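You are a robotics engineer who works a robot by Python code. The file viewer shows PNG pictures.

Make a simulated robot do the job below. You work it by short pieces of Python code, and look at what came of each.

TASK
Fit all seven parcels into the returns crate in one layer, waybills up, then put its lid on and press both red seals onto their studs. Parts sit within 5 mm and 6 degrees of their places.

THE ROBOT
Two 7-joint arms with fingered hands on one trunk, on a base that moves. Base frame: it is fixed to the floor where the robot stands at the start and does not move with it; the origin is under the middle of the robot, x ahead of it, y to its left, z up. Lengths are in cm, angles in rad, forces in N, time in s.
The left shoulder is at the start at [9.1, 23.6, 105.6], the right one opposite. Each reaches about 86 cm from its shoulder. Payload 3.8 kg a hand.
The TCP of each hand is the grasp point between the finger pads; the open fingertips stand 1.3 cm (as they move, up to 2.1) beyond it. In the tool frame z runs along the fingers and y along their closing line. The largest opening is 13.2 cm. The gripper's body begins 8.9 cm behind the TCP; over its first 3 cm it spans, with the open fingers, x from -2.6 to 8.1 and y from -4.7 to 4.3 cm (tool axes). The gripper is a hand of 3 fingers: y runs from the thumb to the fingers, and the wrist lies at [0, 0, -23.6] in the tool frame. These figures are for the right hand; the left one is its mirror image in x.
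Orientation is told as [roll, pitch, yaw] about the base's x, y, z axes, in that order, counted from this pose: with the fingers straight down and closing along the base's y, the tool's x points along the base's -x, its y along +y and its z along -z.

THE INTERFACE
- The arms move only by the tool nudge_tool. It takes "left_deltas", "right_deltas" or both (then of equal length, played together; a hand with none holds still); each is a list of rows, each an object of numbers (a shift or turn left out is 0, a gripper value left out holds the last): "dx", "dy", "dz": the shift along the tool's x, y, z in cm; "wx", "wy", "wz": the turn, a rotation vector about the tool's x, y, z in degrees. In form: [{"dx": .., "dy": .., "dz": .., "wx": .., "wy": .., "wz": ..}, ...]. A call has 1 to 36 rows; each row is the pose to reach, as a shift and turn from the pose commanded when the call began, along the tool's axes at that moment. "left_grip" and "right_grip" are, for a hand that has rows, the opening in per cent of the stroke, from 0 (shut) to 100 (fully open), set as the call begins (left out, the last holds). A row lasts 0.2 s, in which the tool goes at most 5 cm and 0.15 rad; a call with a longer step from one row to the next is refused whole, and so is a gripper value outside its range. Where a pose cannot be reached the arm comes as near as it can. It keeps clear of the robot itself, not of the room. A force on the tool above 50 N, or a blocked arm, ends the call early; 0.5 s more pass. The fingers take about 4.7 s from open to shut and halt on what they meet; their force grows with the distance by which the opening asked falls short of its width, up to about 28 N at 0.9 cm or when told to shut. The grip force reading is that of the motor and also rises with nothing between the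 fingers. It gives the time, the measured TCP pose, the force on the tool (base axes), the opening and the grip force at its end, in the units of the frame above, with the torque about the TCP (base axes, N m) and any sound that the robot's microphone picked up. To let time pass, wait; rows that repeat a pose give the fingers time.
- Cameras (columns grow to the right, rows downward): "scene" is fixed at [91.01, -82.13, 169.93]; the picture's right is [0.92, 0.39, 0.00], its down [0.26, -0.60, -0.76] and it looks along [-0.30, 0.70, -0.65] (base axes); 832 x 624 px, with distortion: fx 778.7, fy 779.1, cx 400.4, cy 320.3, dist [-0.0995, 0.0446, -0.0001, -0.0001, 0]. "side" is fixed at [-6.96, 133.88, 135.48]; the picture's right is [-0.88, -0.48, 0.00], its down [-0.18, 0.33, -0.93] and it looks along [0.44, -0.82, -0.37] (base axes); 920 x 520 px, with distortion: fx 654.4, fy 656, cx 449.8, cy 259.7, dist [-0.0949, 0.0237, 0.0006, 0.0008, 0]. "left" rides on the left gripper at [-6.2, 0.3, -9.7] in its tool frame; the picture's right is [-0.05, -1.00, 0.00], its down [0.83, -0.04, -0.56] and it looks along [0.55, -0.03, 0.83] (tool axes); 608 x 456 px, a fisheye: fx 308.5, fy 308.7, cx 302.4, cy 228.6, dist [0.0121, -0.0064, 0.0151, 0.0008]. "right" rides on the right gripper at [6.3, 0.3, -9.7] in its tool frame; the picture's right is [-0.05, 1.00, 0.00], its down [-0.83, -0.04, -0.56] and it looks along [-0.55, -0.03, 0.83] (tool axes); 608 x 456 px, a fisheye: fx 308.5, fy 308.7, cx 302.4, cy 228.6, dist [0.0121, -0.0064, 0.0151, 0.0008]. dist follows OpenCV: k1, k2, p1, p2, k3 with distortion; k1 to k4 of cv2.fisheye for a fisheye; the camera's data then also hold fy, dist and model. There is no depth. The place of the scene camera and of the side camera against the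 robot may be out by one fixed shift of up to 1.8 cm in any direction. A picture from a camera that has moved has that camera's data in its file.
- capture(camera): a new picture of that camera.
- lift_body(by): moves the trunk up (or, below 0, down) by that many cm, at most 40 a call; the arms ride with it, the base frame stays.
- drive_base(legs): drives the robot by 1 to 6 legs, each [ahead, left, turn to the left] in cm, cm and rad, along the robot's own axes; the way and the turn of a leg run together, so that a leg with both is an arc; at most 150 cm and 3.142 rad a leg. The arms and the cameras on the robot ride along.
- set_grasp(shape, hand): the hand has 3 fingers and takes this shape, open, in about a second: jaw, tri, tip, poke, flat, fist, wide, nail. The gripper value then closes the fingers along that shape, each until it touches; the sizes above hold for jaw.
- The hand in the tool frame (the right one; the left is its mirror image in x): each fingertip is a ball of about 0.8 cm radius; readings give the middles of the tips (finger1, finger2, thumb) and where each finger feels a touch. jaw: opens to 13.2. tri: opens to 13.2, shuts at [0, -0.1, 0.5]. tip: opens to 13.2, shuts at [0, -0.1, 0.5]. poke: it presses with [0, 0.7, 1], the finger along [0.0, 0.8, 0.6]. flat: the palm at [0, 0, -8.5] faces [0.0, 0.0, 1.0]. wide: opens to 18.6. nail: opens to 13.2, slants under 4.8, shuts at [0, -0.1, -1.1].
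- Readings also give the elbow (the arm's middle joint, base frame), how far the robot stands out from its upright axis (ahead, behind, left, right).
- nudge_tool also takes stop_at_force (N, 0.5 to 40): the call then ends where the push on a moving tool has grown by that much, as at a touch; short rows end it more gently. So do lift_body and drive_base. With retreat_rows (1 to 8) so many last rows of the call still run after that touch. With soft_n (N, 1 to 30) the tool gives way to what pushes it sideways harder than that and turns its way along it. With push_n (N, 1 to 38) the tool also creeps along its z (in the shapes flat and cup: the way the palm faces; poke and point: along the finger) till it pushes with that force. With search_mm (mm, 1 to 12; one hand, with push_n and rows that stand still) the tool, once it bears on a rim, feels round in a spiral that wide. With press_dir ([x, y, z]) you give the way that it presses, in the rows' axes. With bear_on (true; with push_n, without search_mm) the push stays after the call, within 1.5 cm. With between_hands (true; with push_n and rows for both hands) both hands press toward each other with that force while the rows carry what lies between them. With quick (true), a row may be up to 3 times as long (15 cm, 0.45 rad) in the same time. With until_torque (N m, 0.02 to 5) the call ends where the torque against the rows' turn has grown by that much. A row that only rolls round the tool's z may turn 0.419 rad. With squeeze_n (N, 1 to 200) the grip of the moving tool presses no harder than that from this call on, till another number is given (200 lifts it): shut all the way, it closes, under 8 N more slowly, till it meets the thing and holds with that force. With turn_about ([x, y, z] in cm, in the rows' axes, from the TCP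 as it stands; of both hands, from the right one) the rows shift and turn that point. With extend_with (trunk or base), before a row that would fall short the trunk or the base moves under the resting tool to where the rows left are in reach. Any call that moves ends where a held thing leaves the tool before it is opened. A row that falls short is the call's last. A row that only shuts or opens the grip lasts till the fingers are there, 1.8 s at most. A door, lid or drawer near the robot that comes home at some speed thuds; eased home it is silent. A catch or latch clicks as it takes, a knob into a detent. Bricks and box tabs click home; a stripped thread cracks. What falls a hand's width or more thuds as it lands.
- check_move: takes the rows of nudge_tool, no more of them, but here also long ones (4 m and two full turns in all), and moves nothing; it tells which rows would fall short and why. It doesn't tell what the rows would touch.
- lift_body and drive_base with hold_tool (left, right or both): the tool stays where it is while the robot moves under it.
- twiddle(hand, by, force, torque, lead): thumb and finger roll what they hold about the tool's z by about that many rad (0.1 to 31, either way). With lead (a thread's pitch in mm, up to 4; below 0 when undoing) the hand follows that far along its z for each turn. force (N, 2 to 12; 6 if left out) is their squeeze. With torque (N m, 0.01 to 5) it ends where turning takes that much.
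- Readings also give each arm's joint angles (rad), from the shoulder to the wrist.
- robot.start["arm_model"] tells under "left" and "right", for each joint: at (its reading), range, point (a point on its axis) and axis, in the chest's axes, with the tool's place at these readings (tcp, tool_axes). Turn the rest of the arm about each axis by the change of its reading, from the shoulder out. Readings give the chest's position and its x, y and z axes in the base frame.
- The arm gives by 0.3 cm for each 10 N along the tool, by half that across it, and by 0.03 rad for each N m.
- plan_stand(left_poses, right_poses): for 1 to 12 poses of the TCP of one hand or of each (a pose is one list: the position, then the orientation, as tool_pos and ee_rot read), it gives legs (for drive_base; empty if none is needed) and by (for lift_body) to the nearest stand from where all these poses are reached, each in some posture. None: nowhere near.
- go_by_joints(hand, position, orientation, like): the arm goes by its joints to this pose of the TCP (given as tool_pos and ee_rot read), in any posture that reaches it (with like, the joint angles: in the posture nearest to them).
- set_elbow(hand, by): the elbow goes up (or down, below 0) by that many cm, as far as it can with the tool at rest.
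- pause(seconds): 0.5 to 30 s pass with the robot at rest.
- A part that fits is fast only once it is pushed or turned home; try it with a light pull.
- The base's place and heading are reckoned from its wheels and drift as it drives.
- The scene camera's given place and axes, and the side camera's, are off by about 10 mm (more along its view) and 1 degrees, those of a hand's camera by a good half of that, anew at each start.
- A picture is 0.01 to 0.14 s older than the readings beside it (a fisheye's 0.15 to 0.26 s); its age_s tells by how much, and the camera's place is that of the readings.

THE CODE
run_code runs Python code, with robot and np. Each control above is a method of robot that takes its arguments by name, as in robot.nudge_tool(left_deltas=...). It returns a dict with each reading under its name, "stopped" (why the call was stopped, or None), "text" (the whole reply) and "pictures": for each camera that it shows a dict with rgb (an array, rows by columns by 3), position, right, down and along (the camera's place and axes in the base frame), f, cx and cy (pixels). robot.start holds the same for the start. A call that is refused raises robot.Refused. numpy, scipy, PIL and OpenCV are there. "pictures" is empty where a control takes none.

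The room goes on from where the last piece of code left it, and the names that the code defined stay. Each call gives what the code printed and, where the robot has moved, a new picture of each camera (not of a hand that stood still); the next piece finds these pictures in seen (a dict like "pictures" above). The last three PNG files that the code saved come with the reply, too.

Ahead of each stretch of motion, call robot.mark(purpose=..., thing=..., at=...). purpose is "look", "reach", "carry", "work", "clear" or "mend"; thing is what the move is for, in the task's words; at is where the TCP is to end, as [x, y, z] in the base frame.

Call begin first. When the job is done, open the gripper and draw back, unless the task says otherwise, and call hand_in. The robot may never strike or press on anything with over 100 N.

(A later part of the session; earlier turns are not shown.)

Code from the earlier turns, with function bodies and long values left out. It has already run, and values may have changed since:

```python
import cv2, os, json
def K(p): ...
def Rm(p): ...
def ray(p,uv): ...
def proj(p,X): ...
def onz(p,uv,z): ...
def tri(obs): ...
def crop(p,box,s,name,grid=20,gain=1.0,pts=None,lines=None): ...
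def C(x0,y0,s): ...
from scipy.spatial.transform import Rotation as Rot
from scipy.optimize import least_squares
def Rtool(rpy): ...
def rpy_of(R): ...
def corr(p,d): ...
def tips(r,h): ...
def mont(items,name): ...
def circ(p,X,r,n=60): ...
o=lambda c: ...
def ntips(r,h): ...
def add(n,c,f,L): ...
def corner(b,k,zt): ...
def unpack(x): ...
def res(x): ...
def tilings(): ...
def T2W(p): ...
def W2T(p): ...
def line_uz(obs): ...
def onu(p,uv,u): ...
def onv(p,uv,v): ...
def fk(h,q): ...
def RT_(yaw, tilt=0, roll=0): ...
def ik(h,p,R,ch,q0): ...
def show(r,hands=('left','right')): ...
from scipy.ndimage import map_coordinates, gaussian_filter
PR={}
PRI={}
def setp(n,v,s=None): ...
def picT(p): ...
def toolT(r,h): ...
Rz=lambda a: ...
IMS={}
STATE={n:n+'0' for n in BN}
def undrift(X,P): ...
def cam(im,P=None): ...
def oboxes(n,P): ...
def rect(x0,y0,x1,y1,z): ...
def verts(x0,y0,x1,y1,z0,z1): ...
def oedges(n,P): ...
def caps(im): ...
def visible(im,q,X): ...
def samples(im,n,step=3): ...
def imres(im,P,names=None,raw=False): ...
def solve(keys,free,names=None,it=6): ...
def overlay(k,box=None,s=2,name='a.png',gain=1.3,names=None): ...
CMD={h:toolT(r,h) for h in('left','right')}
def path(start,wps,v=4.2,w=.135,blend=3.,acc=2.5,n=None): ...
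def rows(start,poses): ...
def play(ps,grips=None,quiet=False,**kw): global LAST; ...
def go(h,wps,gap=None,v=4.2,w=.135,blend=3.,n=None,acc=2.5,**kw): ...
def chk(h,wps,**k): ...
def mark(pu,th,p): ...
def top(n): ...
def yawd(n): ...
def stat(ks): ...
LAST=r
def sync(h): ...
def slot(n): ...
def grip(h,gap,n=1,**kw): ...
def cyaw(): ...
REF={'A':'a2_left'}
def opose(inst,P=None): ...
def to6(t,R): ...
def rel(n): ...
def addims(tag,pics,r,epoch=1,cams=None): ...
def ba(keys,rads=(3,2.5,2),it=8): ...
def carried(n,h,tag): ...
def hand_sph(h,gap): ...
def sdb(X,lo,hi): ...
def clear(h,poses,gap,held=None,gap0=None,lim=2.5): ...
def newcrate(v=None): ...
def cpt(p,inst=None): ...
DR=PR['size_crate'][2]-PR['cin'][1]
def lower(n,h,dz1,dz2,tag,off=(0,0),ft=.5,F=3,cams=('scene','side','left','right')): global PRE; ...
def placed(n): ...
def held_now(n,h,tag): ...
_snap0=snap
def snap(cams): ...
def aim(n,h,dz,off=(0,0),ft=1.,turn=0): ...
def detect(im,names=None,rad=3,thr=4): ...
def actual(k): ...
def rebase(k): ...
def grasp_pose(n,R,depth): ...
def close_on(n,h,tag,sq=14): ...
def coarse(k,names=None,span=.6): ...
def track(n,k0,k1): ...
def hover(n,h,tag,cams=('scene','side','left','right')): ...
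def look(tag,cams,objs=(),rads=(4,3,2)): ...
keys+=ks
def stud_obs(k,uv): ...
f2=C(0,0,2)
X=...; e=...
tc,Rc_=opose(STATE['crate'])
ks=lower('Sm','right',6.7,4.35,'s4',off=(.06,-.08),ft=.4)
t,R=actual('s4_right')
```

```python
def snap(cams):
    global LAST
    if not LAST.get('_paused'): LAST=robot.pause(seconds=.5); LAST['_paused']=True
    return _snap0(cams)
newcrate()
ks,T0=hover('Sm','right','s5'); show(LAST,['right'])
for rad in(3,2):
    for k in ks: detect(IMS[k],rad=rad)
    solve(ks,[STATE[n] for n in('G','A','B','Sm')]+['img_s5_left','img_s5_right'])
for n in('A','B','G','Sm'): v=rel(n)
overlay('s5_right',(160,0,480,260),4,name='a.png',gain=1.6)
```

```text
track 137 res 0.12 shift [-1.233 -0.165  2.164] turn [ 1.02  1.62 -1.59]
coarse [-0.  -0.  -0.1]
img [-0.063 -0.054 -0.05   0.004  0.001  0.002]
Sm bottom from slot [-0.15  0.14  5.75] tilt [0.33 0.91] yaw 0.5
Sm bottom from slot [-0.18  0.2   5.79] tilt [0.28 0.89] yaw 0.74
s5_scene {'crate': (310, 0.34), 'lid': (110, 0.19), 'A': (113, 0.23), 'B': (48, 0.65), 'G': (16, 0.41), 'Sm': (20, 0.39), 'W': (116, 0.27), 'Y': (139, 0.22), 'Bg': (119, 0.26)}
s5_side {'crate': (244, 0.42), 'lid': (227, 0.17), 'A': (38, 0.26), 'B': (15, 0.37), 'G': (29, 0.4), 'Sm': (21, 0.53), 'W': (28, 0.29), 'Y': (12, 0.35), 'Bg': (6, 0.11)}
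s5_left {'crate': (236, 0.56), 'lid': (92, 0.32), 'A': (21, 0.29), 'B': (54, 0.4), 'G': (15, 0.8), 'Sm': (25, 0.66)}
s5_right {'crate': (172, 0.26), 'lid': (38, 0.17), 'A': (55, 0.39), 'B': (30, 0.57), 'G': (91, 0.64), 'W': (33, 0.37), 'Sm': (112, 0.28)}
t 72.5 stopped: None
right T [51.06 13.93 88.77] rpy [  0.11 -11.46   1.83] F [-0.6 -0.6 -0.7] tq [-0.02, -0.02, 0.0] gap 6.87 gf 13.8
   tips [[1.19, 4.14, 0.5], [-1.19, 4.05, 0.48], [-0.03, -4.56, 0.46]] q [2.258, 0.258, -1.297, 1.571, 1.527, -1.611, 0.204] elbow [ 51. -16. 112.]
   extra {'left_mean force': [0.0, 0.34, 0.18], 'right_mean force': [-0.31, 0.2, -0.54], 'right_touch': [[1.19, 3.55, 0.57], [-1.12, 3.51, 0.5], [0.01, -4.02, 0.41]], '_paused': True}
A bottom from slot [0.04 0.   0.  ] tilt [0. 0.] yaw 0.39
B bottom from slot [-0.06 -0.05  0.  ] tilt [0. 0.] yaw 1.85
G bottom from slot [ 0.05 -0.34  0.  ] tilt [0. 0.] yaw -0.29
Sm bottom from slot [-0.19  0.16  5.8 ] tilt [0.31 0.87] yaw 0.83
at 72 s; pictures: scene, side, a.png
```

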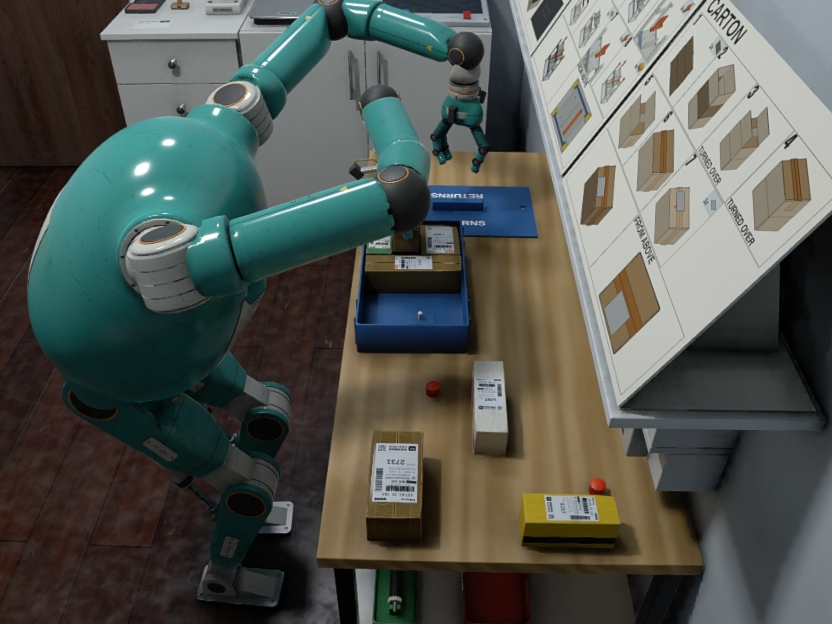

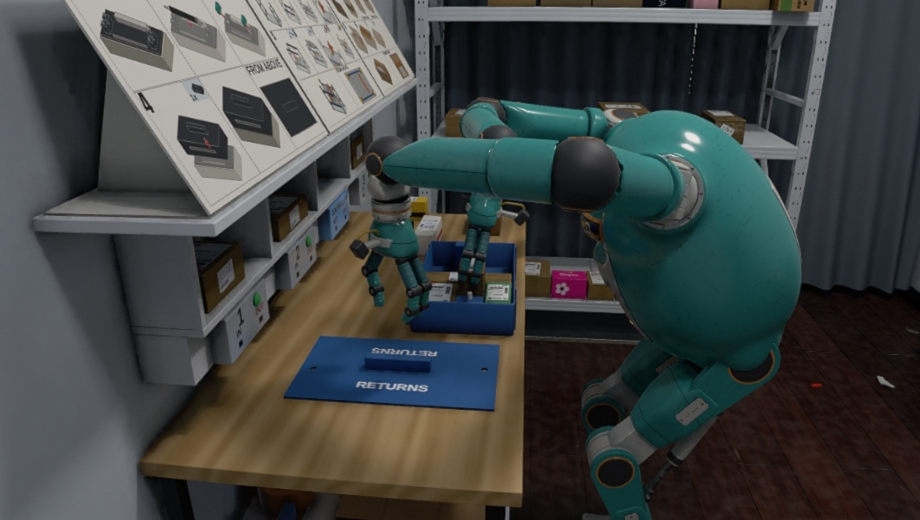

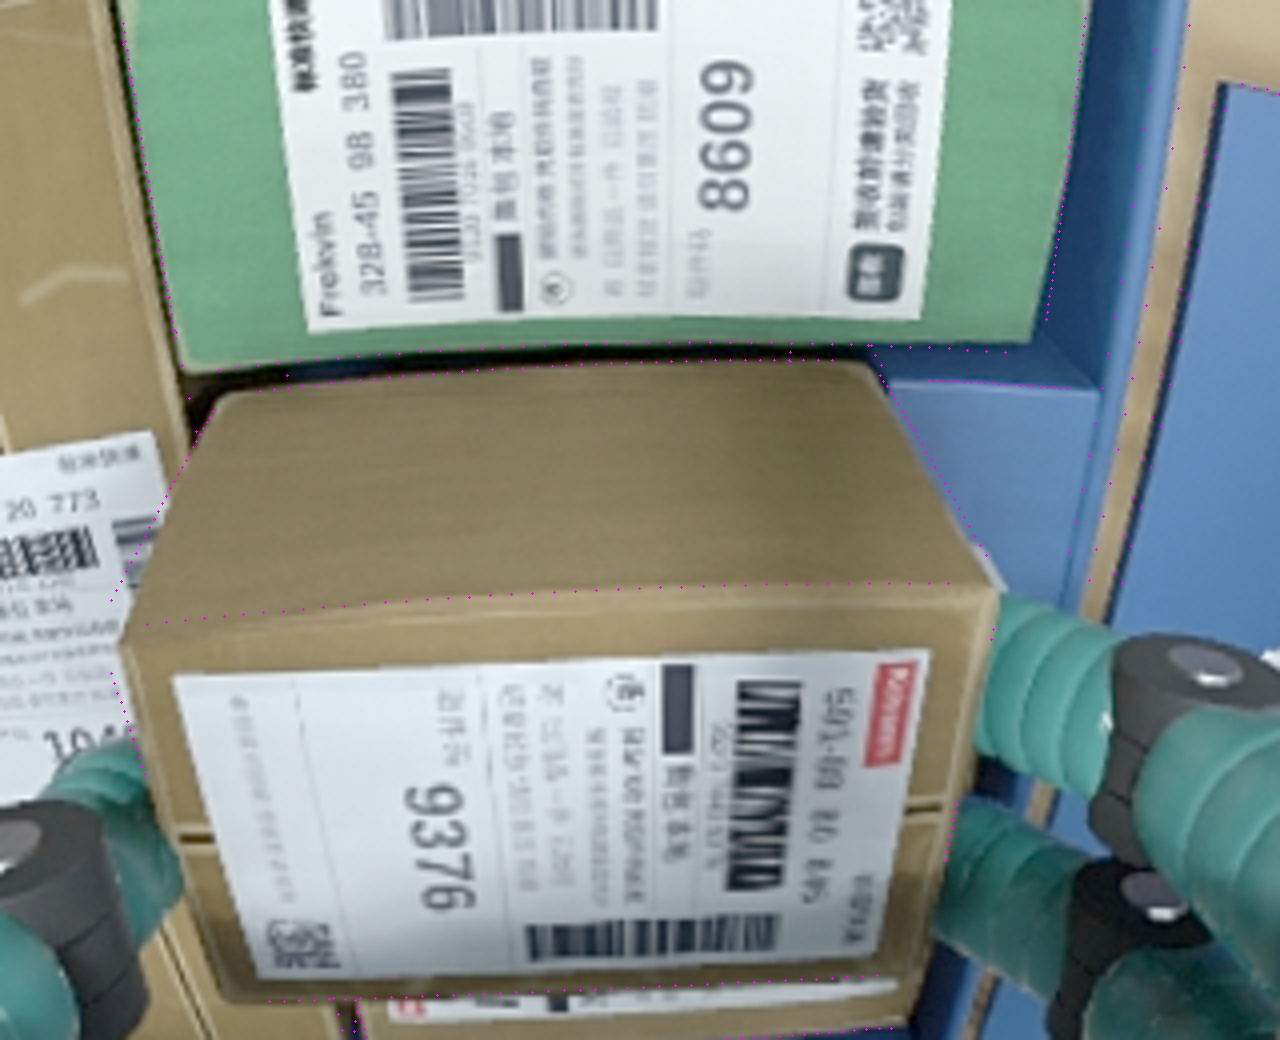

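```python
ks=lower('Sm','right',5.8,4.3,'s6',off=(.0,-.05),ft=.8)
t,R=actual('s6_right'); print('tips in crate',(t+np.array(LAST['right_fingertips'])@R.T-tc)@Rc_); print(LAST['right_mean force'])
overlay('s6_right',name='a.png',gain=1.6); overlay('s6_left',(200,230,480,440),4,name='b.png',gain=1.6)
```

```text
5 rows; clearances {('held', 'crate'): (0.19, 0.25), ('held', 'A'): (0.34, 3), ('held', 'B'): (0.27, 2.75), ('held', 'G'): (0.28, 0.25), ('fing', 'stud'): (-0.24, 5)}
t 73.9 stopped: None
right T [51.14 13.57 87.32] rpy [ -0.4  -12.03   1.09] F [ 0.4  0.3 -1. ] tq [-0.01, -0.01, -0.01] gap 6.87 gf 14.6
   tips [[1.19, 4.14, 0.5], [-1.19, 4.05, 0.48], [-0.03, -4.56, 0.46]] q [2.238, 0.253, -1.321, 1.585, 1.499, -1.602, 0.23] elbow [ 51. -16. 111.]
   extra {'right_touch': [[1.18, 3.53, 0.46], [-1.09, 3.45, 0.51], [-0.06, -3.91, 0.46]], "right joints allow a turn about the tool's z of": [2.793, -3.142]}
   err [-0.06 -0.16  0.07] [-0.25  0.05 -0.02]
Sm bottom from slot [-0.08 -0.24  4.35] tilt [-0.19  0.29] yaw -0.02
track 137 res 0.13 shift [-1.234 -0.164  2.164] turn [ 1.03  1.67 -1.59]
coarse [ 0.1 -0.1 -0. ]
img [ 0.039 -0.159  0.037  0.003  0.001  0.002]
Sm bottom from slot [-0.05 -0.21  4.2 ] tilt [-0.03  0.46] yaw -0.26
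Sm bottom from slot [-0.01 -0.19  4.18] tilt [-0.14  0.28] yaw 0.15
s6_scene {'crate': (293, 0.33), 'lid': (110, 0.19), 'A': (113, 0.28), 'B': (45, 0.55), 'G': (12, 0.34), 'Sm': (8, 0.32), 'W': (116, 0.28), 'Y': (139, 0.22), 'Bg': (119, 0.26)}
s6_side {'crate': (244, 0.43), 'lid': (227, 0.17), 'A': (37, 0.29), 'B': (12, 0.6), 'G': (29, 0.21), 'Sm': (17, 0.57), 'W': (28, 0.24), 'Y': (12, 0.31)}
s6_left {'crate': (235, 0.58), 'lid': (91, 0.35), 'A': (23, 0.3), 'B': (58, 0.53), 'G': (18, 0.97), 'Sm': (17, 0.71), 'Y': (1, 0.05)}
s6_right {'crate': (169, 0.33), 'lid': (42, 0.31), 'A': (67, 0.25), 'B': (32, 0.29), 'G': (106, 0.39), 'W': (31, 0.3), 'Sm': (89, 0.58)}
tips in crate [[-2.103 13.258  8.531]
 [ 0.221 13.17   9.045]
 [-0.917  4.559  8.854]]
[0.22, -0.01, -1.06]
at 74 s; pictures: scene, right, side, a.png, b.png
```

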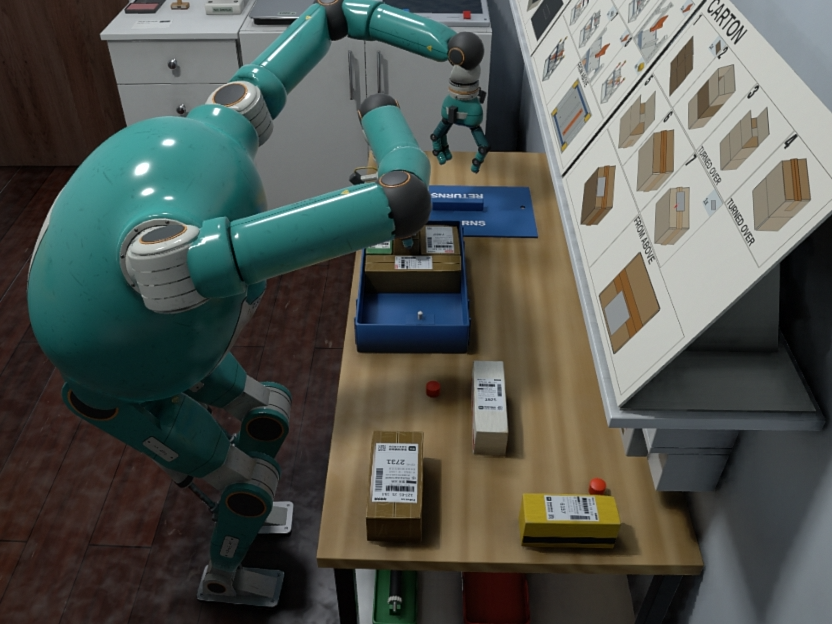

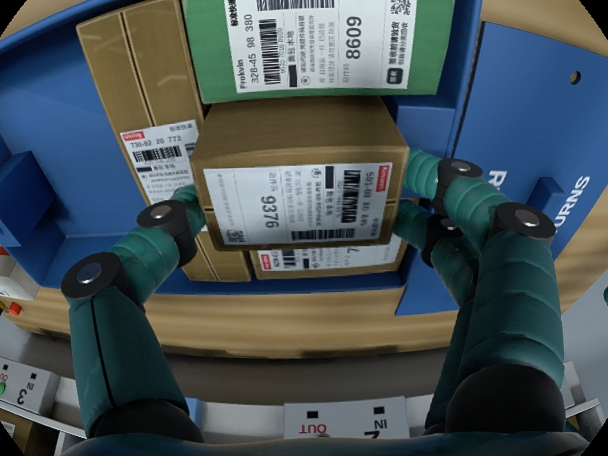

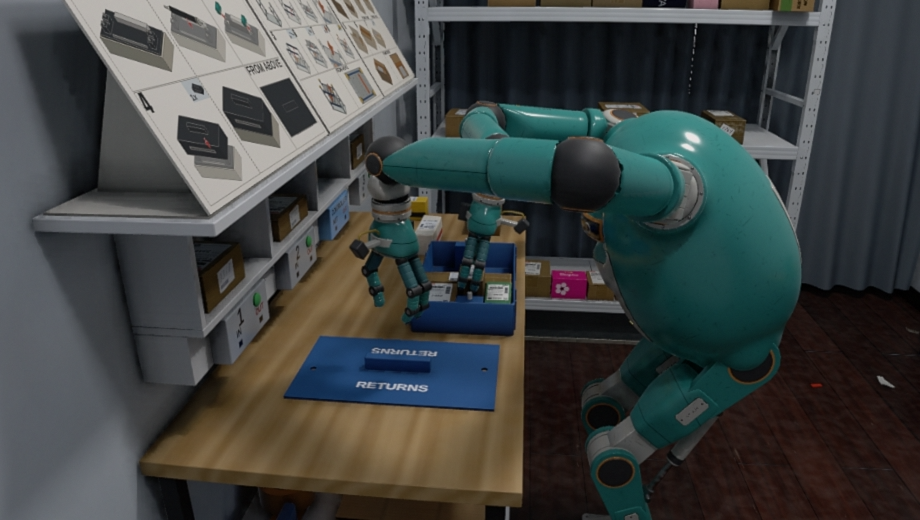

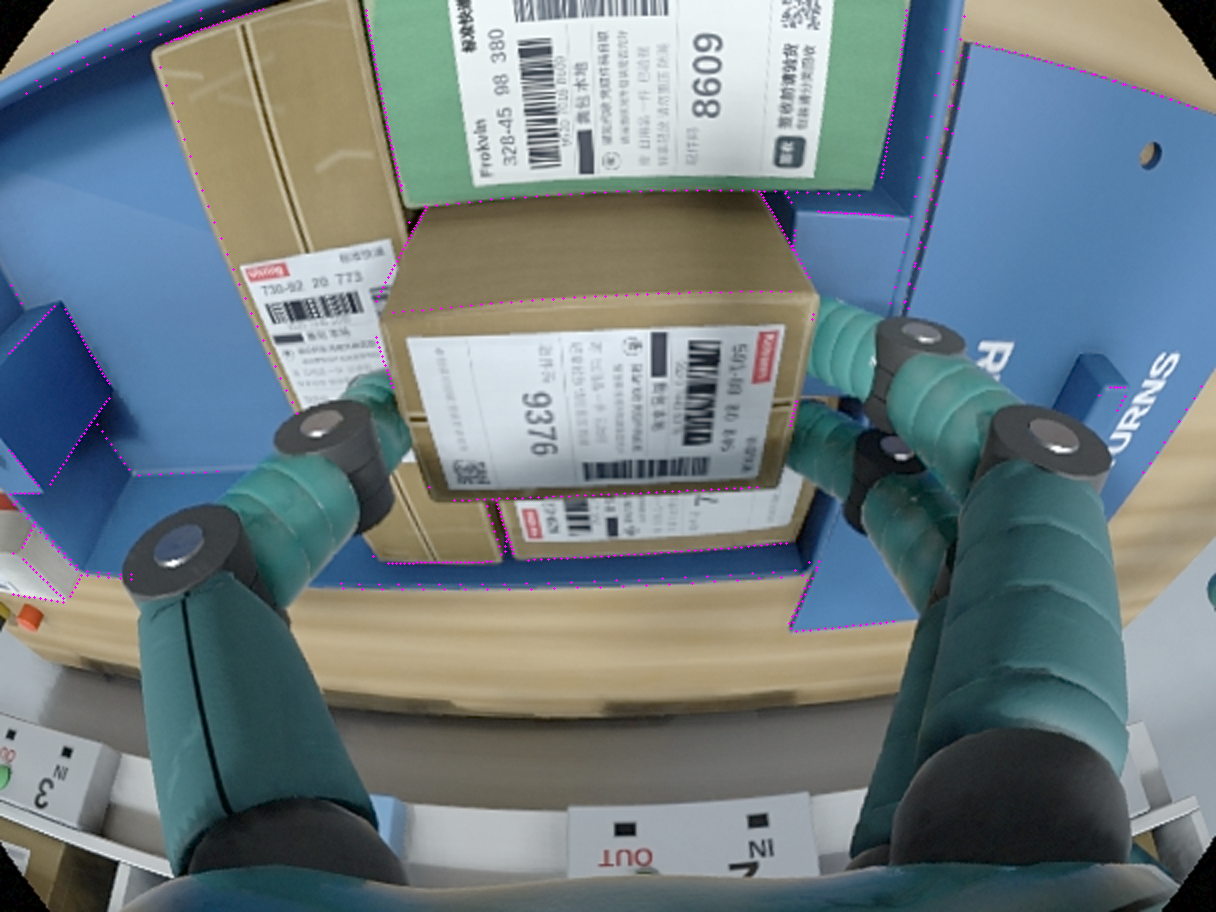

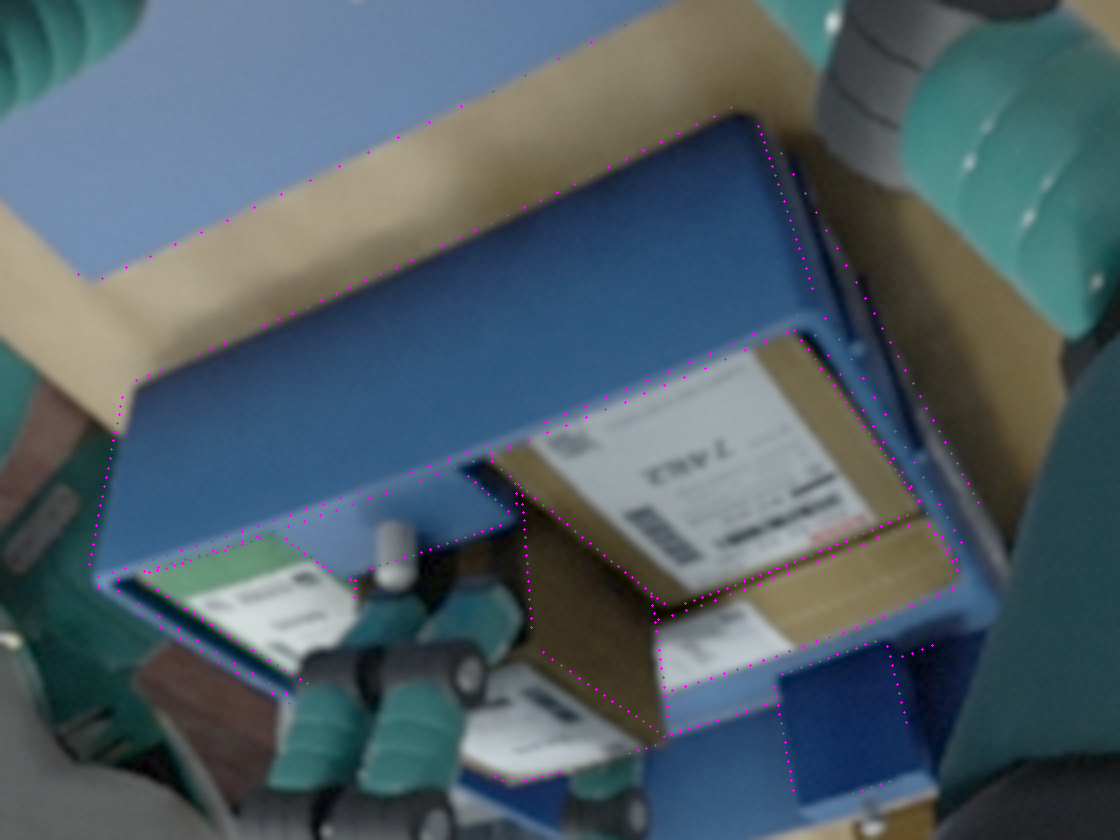

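```python
mark('clear','the small brown parcel',CMD['right'][0]+[0,0,2])
r=play({'right':[(CMD['right'][0]+[0,0,.15],CMD['right'][1])]},{'right':8.0}); placed('Sm')
ks=look('s7',['scene','side','left','right'],['Sm','G','B','A'])
for n in('A','B','G','Sm'): v=rel(n)
show(LAST,['right'])
overlay('s7_right',name='a.png',gain=1.4)
rebase('s7_right'); c0=CMD['right']; RY=RT_(yawd('Y')); gp=grasp_pose('Y',RY,1.4); g=gp[0]
p=path(c0,[(c0[0]+[.3,-1.5,2],c0[1]),([58,-20,90],RT_(0,5)),([66,-44,87],RY),([70.5,g[1],85.0],RY),([73.3,g[1],84.2],RY)],v=4.2,blend=1.5)
c=clear('right',p,7.2); print(robot.check_move(right_deltas=rows(c0,p))['text'],g)
```

```text
t 75.0 stopped: None
right T [51.17 13.65 87.45] rpy [ -0.4  -12.03   1.09] F [ 0.9  0.7 -1.3] tq [-0.05, 0.0, -0.02] gap 7.28 gf 0.0
   tips [[1.27, 4.38, 0.47], [-1.19, 4.28, 0.45], [-0.1, -4.9, 0.47]] q [2.239, 0.253, -1.319, 1.583, 1.501, -1.604, 0.23] elbow [ 51. -16. 111.]
   extra {'right_touch': [None, None, [-0.06, -3.99, 0.43]], "right joints allow a turn about the tool's z of": [2.793, -3.142]}
   err [-0.04 -0.07  0.05] [-0.25  0.05 -0.02]
s7_left [-0.01   0.026  0.028  0.003 -0.004  0.002]
s7_right [-0.047 -0.074 -0.047  0.003  0.001  0.003]
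Sm [50.964 13.349  0.067]
G [45.731 14.159 -1.549]
B [57.304 14.815  0.023]
A [52.4    6.898  0.023]
s7_scene {'crate': (294, 0.35), 'lid': (109, 0.19), 'A': (114, 0.23), 'B': (41, 0.67), 'G': (10, 0.41), 'Sm': (10, 0.27), 'W': (116, 0.27), 'Y': (139, 0.22), 'Bg': (119, 0.26)}
s7_side {'crate': (239, 0.43), 'lid': (227, 0.17), 'A': (32, 0.29), 'B': (13, 0.46), 'G': (25, 0.33), 'Sm': (11, 0.09), 'W': (28, 0.32), 'Y': (12, 0.35)}
s7_left {'crate': (234, 0.53), 'lid': (91, 0.36), 'A': (25, 0.58), 'B': (58, 0.81), 'G': (15, 1.55), 'Sm': (18, 0.84), 'Y': (1, 0.14)}
s7_right {'crate': (216, 0.34), 'lid': (33, 0.31), 'A': (89, 0.32), 'B': (98, 0.5), 'G': (101, 0.27), 'Sm': (134, 0.73), 'W': (31, 0.43), 'Y': (2, 0.39)}
A bottom from slot [ 0.05 -0.02  0.  ] tilt [0. 0.] yaw 0.11
B bottom from slot [-0.09 -0.    0.  ] tilt [0. 0.] yaw 0.15
G bottom from slot [ 0.03 -0.42  0.  ] tilt [0. 0.] yaw 0.08
Sm bottom from slot [ 0.04 -0.04  0.  ] tilt [0. 0.] yaw 2.68
t 75.6 stopped: None
right T [51.17 13.62 87.5 ] rpy [ -0.4  -12.03   1.09] F [ 0.4 -1.4  0.1] tq [-0.04, 0.01, 0.01] gap 7.87 gf 0.2
   tips [[1.27, 4.62, 0.47], [-1.21, 4.67, 0.51], [-0.11, -5.04, 0.38]] q [2.241, 0.255, -1.318, 1.585, 1.501, -1.604, 0.23] elbow [ 51. -16. 111.]
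   extra {'left_mean force': [0.13, 0.36, 0.28], 'right_mean force': [-0.05, -0.32, 0.7], 'right_touch': [[0.7, 4.76, 1.46], None, None], '_paused': True}
18 rows; clearances {('fing', 'crate'): (1.62, 0.25), ('fing', 'stud'): (0.18, 0.25), ('fing', 'Y'): (0.92, 16.25), ('hand', 'shelf'): (1.66, 16.5)}
every row is in reach
right fingertips at the last pose, as now bent (base frame): [[82.6, -13.4, 83.6], [84.8, -12.5, 83.6], [87.3, -21.9, 83.7]] [ 75.008 -47.412  82.667]
at 76 s; pictures: scene, right, side, a.png
```

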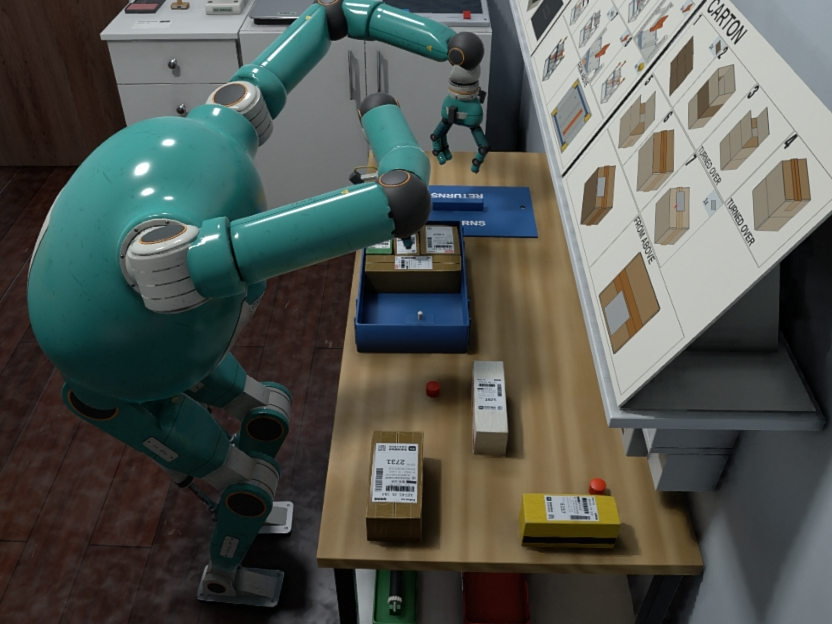

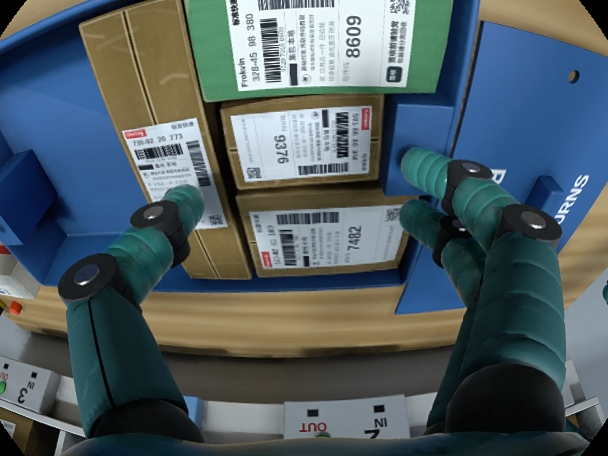

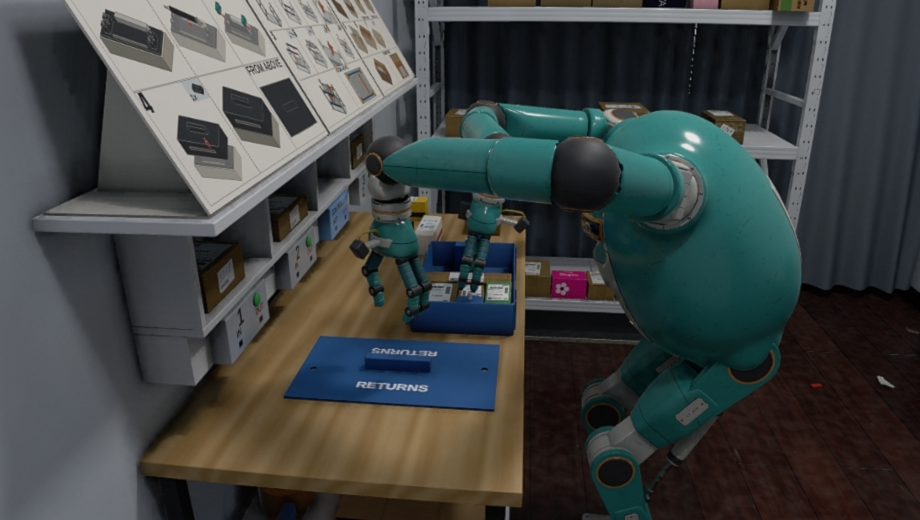

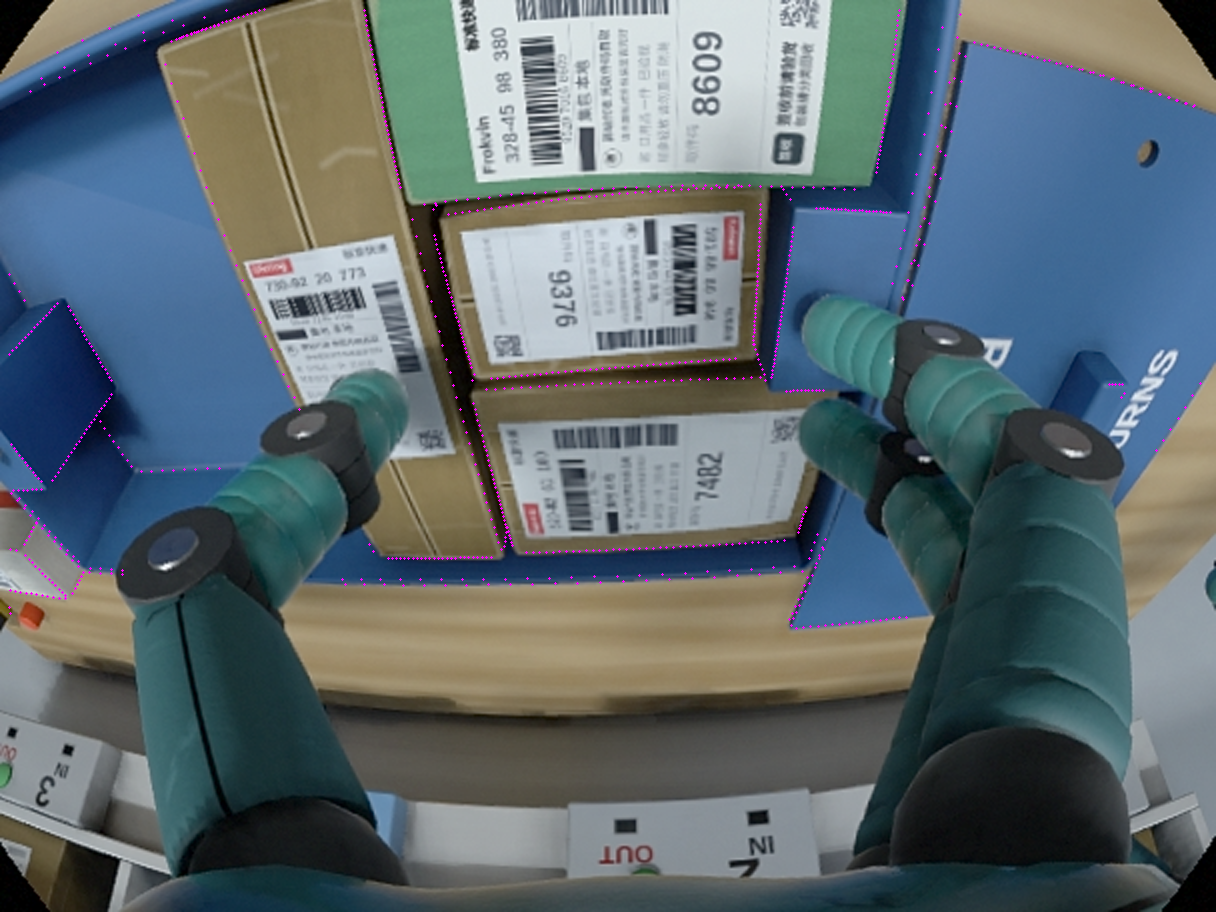

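```python
w0=(c0[0]+[-.1,-.2,.9],c0[1])
p=[w0]+path(w0,[(c0[0]+[.3,-2,2.3],c0[1]),([58,-20,90],RT_(0,5)),([66,-45,87],RY),([70.5,g[1],85.2],RY),([73.3,g[1],84.4],RY)],v=4.2,blend=1.5)
c=clear('right',p,7.2)
mark('reach','the yellow parcel',g)
r=play({'right':p},{'right':7.2})
ks=look('y1',['scene','side','left','right'],['Y']); overlay('y1_right',name='a.png'); REF['Y']='y1_right'
```

```text
19 rows; clearances {('fing', 'crate'): (1.52, 0.25), ('fing', 'stud'): (0.09, 0.25), ('fing', 'Y'): (1.2, 17.5), ('hand', 'shelf'): (1.5, 17.5)}
t 80.1 stopped: None
right T [ 73.03 -47.48  84.3 ] rpy [ 0.17 -0.17 -0.  ] F [-0.1 -0.3 -0.3] tq [0.0, 0.03, 0.0] gap 7.15 gf 0.1
   tips [[1.25, 4.35, 0.53], [-1.21, 4.43, 0.4], [0.09, -4.57, 0.35]] q [1.789, 1.307, -1.218, 1.047, 1.651, -1.567, -1.405] elbow [ 43. -49. 108.]
   extra {"right joints allow a turn about the tool's z of": [4.363, -1.571]}
   err [-0.27 -0.07 -0.1 ] [ 0.17 -0.17 -0.27]
y1_left [ 0.003  0.023  0.027  0.003 -0.003  0.002]
y1_right [0.092 0.017 0.08  0.003 0.002 0.004]
Y [ 75.033 -47.397   0.004]
y1_scene {'crate': (346, 0.25), 'lid': (138, 0.19), 'A': (112, 0.22), 'B': (53, 0.5), 'G': (44, 0.71), 'Sm': (29, 0.25), 'W': (37, 0.27), 'Y': (112, 0.23), 'Bg': (116, 0.3)}
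y1_side {'crate': (289, 0.45), 'lid': (227, 0.17), 'A': (50, 0.27), 'B': (18, 0.4), 'G': (25, 0.31), 'Sm': (19, 0.2), 'W': (31, 0.22), 'Y': (12, 0.24), 'Bg': (43, 0.34)}
y1_left {'crate': (228, 0.49), 'lid': (91, 0.4), 'A': (28, 0.42), 'B': (49, 0.49), 'G': (45, 0.54), 'Sm': (17, 0.79)}
y1_right {'W': (73, 0.4), 'Y': (192, 0.47)}
at 81 s; pictures: scene, right, side, a.png
```

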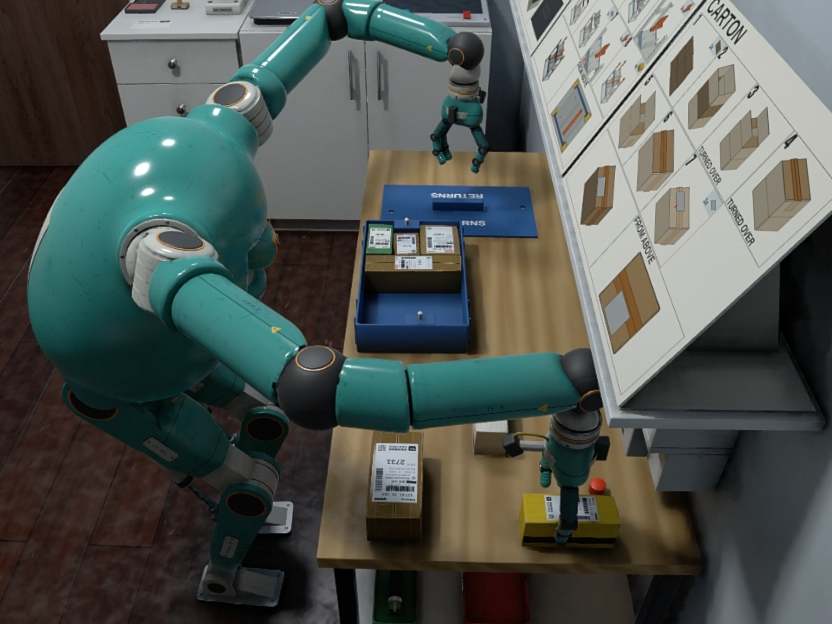

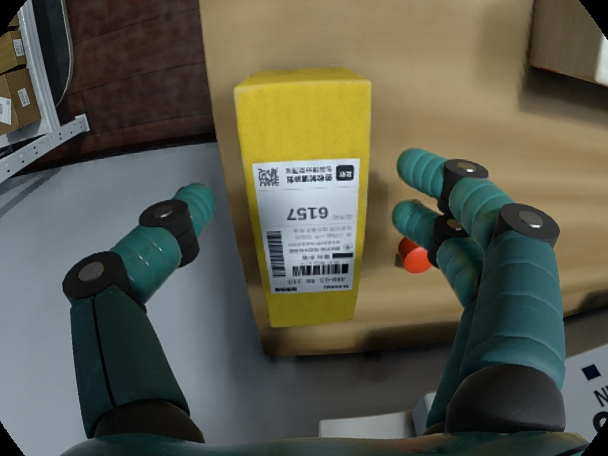

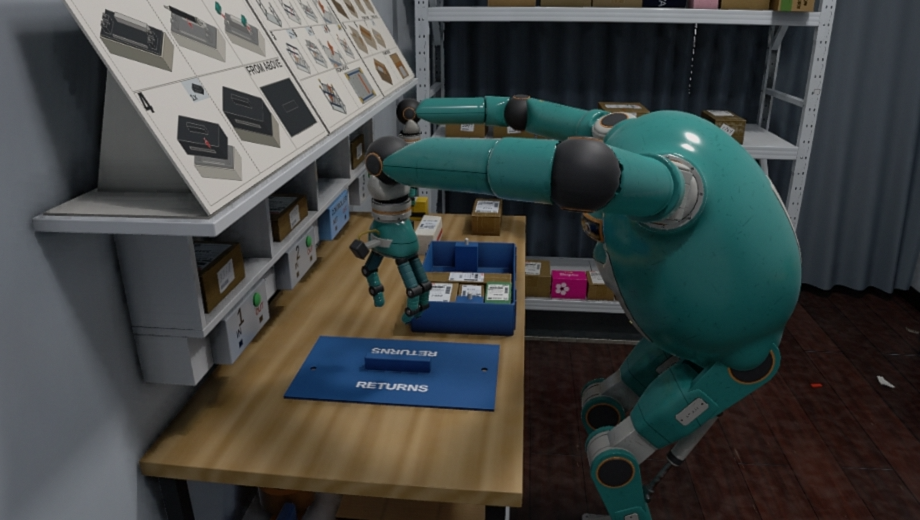

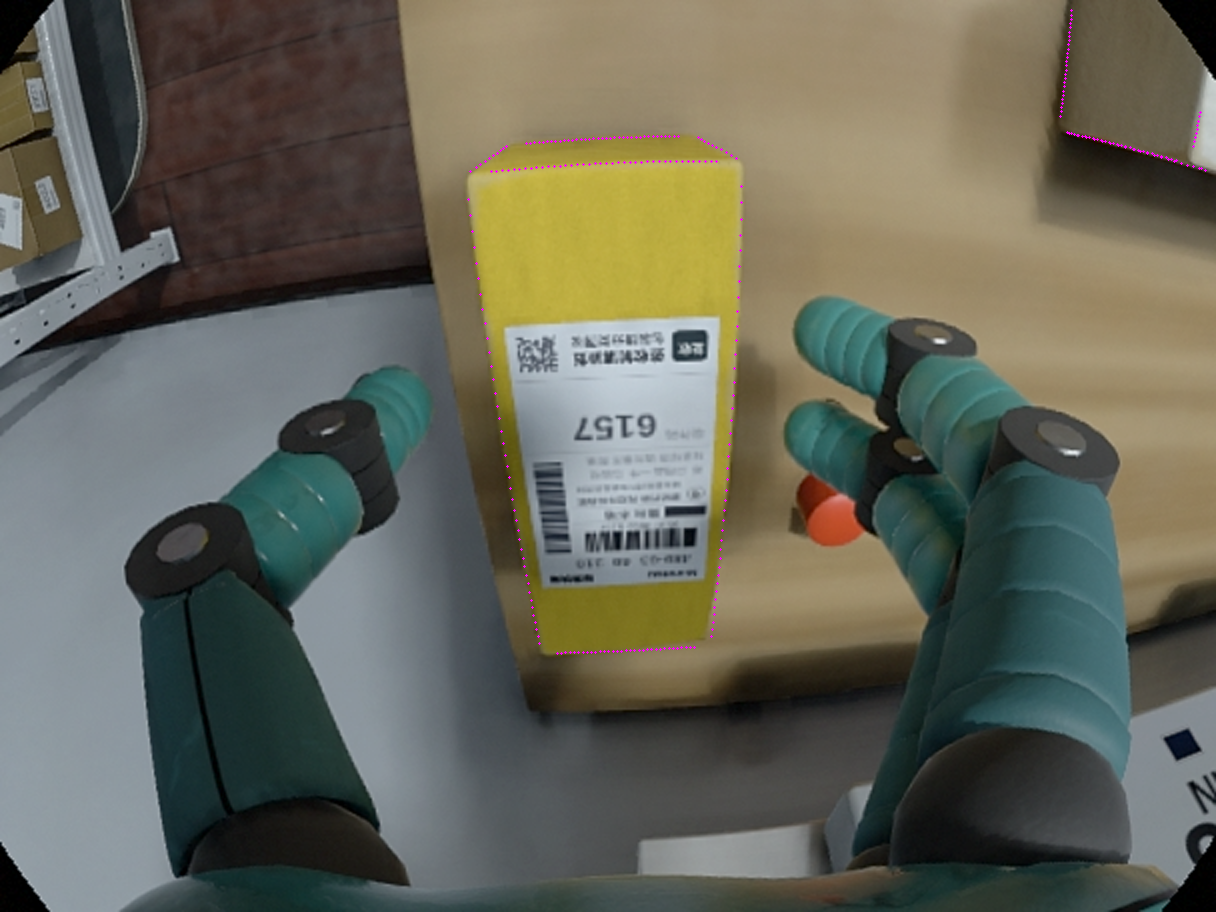

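```python
rebase('y1_right'); RY=RT_(yawd('Y')); gp=grasp_pose('Y',RY,1.3); gp=(gp[0]+[-.2,.05,0],RY)
p=path(CMD['right'],[gp],v=1.5); c=clear('right',p,7.2)
r=play({'right':p},quiet=True)
def held_now(n,h,tag):
    pics,_=_snap0([h]); inst=n+'_h'+tag; STATE[n]=inst; addims(tag,pics,LAST); k=tag+'_'+h; PR['img_'+k]=PR['img_'+REF[n]].copy()
    tc,Rc_=track(n,REF[n],k); q=cam(IMS[k]); setp(inst,to6(q['position']+Rm(q).T@tc,Rm(q).T@Rc_),[.3,.3,.3,.01,.01,.02]); print(PR[inst])
r=close_on('Y','right','y2')
g=CMD['right'][0]; hv=aim('Y','right',DR+.7,turn=-1)
p=path(CMD['right'],[(g+[-.4,0,1.7],RY),([66.5,-46.5,85.5],RT_(-6)),([62,-40,92.3],RT_(-25)),(hv[0]+[.5,-2.5,2.6],hv[1]),hv],v=3.6,blend=1.5)
c=clear('right',p,4.5,'Y'); t_=robot.check_move(right_deltas=rows(CMD['right'],p))['text']; print(t_)
if 4.2<r['right_finger_gap']<4.9 and min(v[0] for k,v in c.items() if k[1]!='table')>.6 and 'every row' in t_:
    mark('carry','the yellow parcel',hv[0]-[0,0,DR+.7])
    r=play({'right':p})
    ks,T0=hover('Y','right','y3')
    overlay('y3_right',name='a.png',gain=1.4)
```

```text
4 rows; clearances {('fing', 'Y'): (1.19, 4), ('hand', 'shelf'): (2.25, 0.25), ('hand', 'cubby'): (2.47, 4)}
t 83.4 stopped: None
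right T [ 74.92 -47.4   82.59] rpy [-0.34 -0.11  0.11] F [ 0.9  0.4 -0.7] tq [0.0, -0.02, 0.03] gap 4.43 gf 14.0
   tips [[1.19, 2.96, 0.54], [-1.19, 2.95, 0.46], [0.0, -2.98, 0.44]] q [1.791, 1.223, -1.225, 0.916, 1.623, -1.552, -1.459] elbow [ 45. -48. 107.]
   extra {'left_mean force': [0.14, 0.09, -0.2], 'right_mean force': [0.32, 0.12, 0.01], 'right_touch': [[1.18, 2.45, 0.5], [-1.19, 2.55, 0.51], [0.01, -2.38, 0.32]], "right joints allow a turn about the tool's z of": [4.363, -1.396]}
track 166 res 1.65 shift [-1.928 -0.044  1.974] turn [ 0.74  8.49 -0.65]
[ 74.271 -47.411  78.673   0.006   0.148  -0.008]
moved [-0.76 -0.01  0.61]
18 rows; clearances {('hand', 'cubby'): (2.43, 0.25), ('held', 'table'): (-0.01, 0.25), ('hand', 'shelf'): (1.81, 2.25), ('held', 'stud'): (0.26, 17), ('held', 'crate'): (0.79, 18), ('held', 'A'): (1.51, 18)}
every row is in reach
right fingertips at the last pose, as now bent (base frame): [[53.3, 20.0, 88.5], [54.3, 17.8, 88.9], [48.3, 16.6, 88.9]]
at 83 s; pictures: scene, right, side
```

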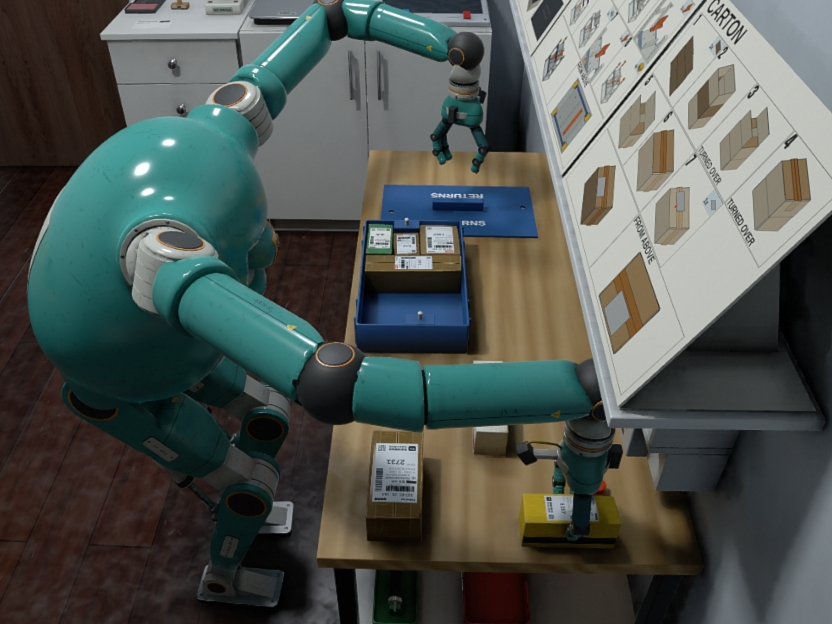

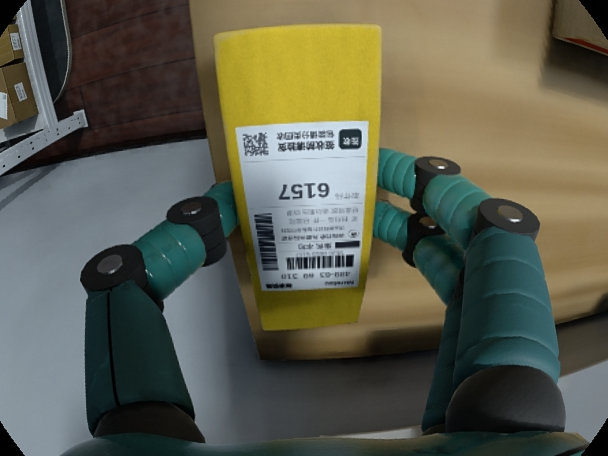

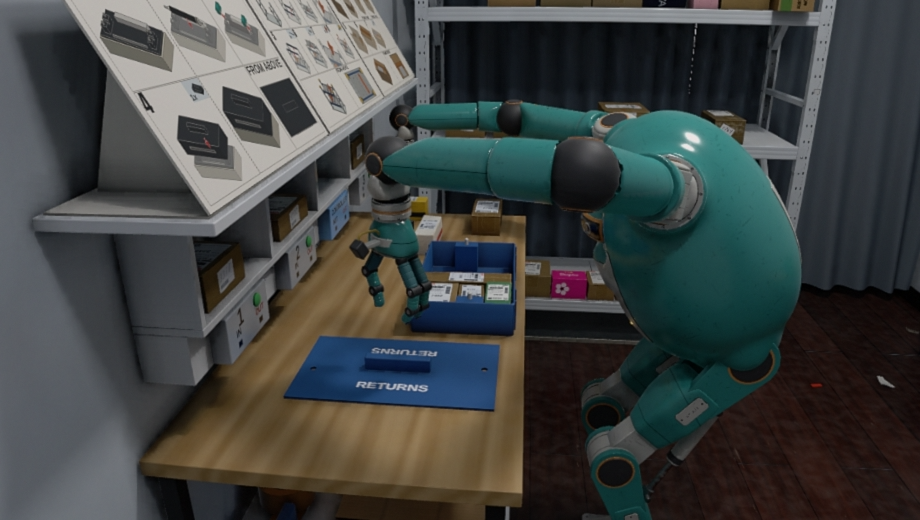

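```python
SEED={}
def track(n,k0,k1):
    a,b=IMS[k0],IMS[k1]; q=cam(a); t,R=opose(a['st'][n]); sx,sy,h=PR['size_'+n]
    g0,g1=[cv2.cvtColor(i['p']['rgb'],cv2.COLOR_RGB2GRAY).astype(np.float32) for i in(a,b)]
    def nz(g): g=gaussian_filter(g,.6); m=gaussian_filter(g,5); s=np.sqrt(gaussian_filter((g-m)**2,5))+.04*m+1; return np.clip(128+50*(g-m)/s,0,255).astype(np.uint8)
    def plane(uv,t,R): d=ray(q,uv)@R; o=(q['position']-t)@R; return o+d*((h-o[2])/np.minimum(d[:,2],-.02))[:,None]
    n1=nz(g1); ft=cv2.goodFeaturesToTrack(g0,1000,.02,4)[:,0]; X=plane(ft,t,R)
    ok=(np.abs(X[:,0])<sx/2-.5)&(np.abs(X[:,1])<sy/2-.5); ok&=visible(a,q,X@R.T+t); X=X[ok]
    c=np.array([0,0,h-1]); yy,xx=np.mgrid[:456,:608]
    if n not in SEED: q1=cam(b); SEED[n]=(Rm(q1)@(t-q1['position']),Rm(q1)@R)
    ts=q['position']+Rm(q).T@SEED[n][0]; Rs=Rm(q).T@SEED[n][1]; x=np.zeros(6)
    def ap(x): Rn=Rs@Rot.from_rotvec(x[3:]).as_matrix(); return ts+Rs@(c+x[:3])-Rn@c,Rn
    for ps in range(3):
        tn,Rn=ap(x); m=proj(q,plane(np.c_[xx.ravel(),yy.ravel()],tn,Rn)@R.T+t).astype(np.float32).reshape(456,608,2)
        n0=nz(cv2.remap(g0,m[...,0],m[...,1],cv2.INTER_CUBIC)); ft=proj(q,X@Rn.T+tn).astype(np.float32)
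        f1,st,_=cv2.calcOpticalFlowPyrLK(n0,n1,ft[:,None],None,winSize=(13,13),maxLevel=1 if ps else 3); f1=f1[:,0]; ok=st[:,0]>0
        def f(x): tn,Rn=ap(x); return (proj(q,X[ok]@Rn.T+tn)-f1[ok]).ravel()
        s=least_squares(f,x,loss='cauchy',f_scale=1.); s=least_squares(f,s.x,loss='cauchy',f_scale=.2); x=s.x
    tn,Rn=ap(x); print('track',ok.sum(),'res',np.median(np.abs(s.fun)).round(2),'shift',x[:3].round(3),'turn',np.degrees(x[3:]).round(2))
    SEED[n]=(Rm(q)@(tn-q['position']),Rm(q)@Rn); return SEED[n]
held_now('Y','right','y2')
g=CMD['right'][0]; hv=aim('Y','right',DR+.7,turn=-1)
p=path(CMD['right'],[(g+[-.4,0,1.7],RY),([66.5,-46.5,85.5],RT_(-6)),([62,-40,92.3],RT_(-25)),(hv[0]+[.3,-1.2,2.6],hv[1]),hv],v=3.6,blend=1.3)
c=clear('right',p,4.5,'Y'); t_=robot.check_move(right_deltas=rows(CMD['right'],p))['text']; print(t_)
if min(v[0] for k,v in c.items() if k[1]!='table')>.6 and 'every row' in t_:
    mark('carry','the yellow parcel',hv[0]-[0,0,DR+.7])
    r=play({'right':p})
    ks,T0=hover('Y','right','y3')
    overlay('y3_right',name='a.png',gain=1.4); overlay('y3_scene',(345,230,485,360),7,name='b.png',gain=1.4)
```

```text
track 166 res 0.11 shift [-0.051 -0.068  0.246] turn [ 0.24 -0.08  0.01]
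[ 74.987 -47.445  78.312   0.004  -0.001   0.004]
19 rows; clearances {('hand', 'cubby'): (2.41, 0.25), ('held', 'table'): (0.55, 0.25), ('held', 'cubby'): (2.06, 1), ('hand', 'shelf'): (1.8, 2.25), ('held', 'stud'): (0.7, 17.75), ('held', 'crate'): (0.79, 19), ('held', 'A'): (1.51, 19)}
every row is in reach
right fingertips at the last pose, as now bent (base frame): [[53.3, 20.2, 89.0], [54.2, 18.0, 89.0], [48.2, 16.8, 89.1]]
t 87.6 stopped: None
right T [54.11 -2.03 89.49] rpy [ -0.34  -0.06 -88.98] F [-0.5 -0.4 -1.2] tq [0.01, -0.03, 0.05] gap 4.46 gf 13.9
   tips [[1.19, 2.96, 0.54], [-1.19, 2.95, 0.46], [0.0, -2.98, 0.44]] q [2.155, 0.745, -1.288, 1.843, 1.761, -1.593, 1.571] elbow [ 52. -32. 112.]
   extra {'right_touch': [[1.22, 2.49, 0.54], [-1.16, 2.55, 0.5], [-0.03, -2.46, 0.42]], "right joints allow a turn about the tool's z of": [1.396, -4.538]}
   err [ 0.2   0.15 -0.15] [-0.15 -0.05 -0.27]
track 166 res 0.11 shift [ 0.001 -0.001  0.002] turn [ 0.06 -0.1   0.01]
coarse [ 0.2 -0.1  0.1]
img [ 0.214 -0.003  0.152  0.003  0.    -0.002]
Y bottom from slot [0.43 0.09 6.6 ] tilt [ 0.2  -0.05] yaw -0.2
Y bottom from slot [0.41 0.08 6.48] tilt [0.11 0.03] yaw -0.49
y3_scene {'crate': (248, 0.31), 'lid': (97, 0.2), 'A': (16, 0.27), 'B': (4, 0.27), 'W': (119, 0.38), 'Y': (16, 0.24), 'Bg': (118, 0.34)}
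y3_side {'crate': (256, 0.48), 'lid': (227, 0.16), 'A': (50, 0.26), 'B': (18, 0.36), 'G': (25, 0.3), 'Sm': (19, 0.19), 'W': (18, 0.3), 'Y': (49, 0.38), 'Bg': (34, 0.26)}
y3_left {'crate': (204, 0.47), 'lid': (91, 0.45), 'A': (38, 0.31), 'B': (46, 0.56), 'G': (42, 0.62), 'Sm': (19, 0.76), 'Y': (21, 0.21)}
y3_right {'crate': (57, 0.32), 'A': (69, 0.3), 'W': (87, 0.37), 'Bg': (73, 0.32), 'Y': (101, 0.54)}
at 88 s; pictures: scene, right, side, a.png, b.png
```

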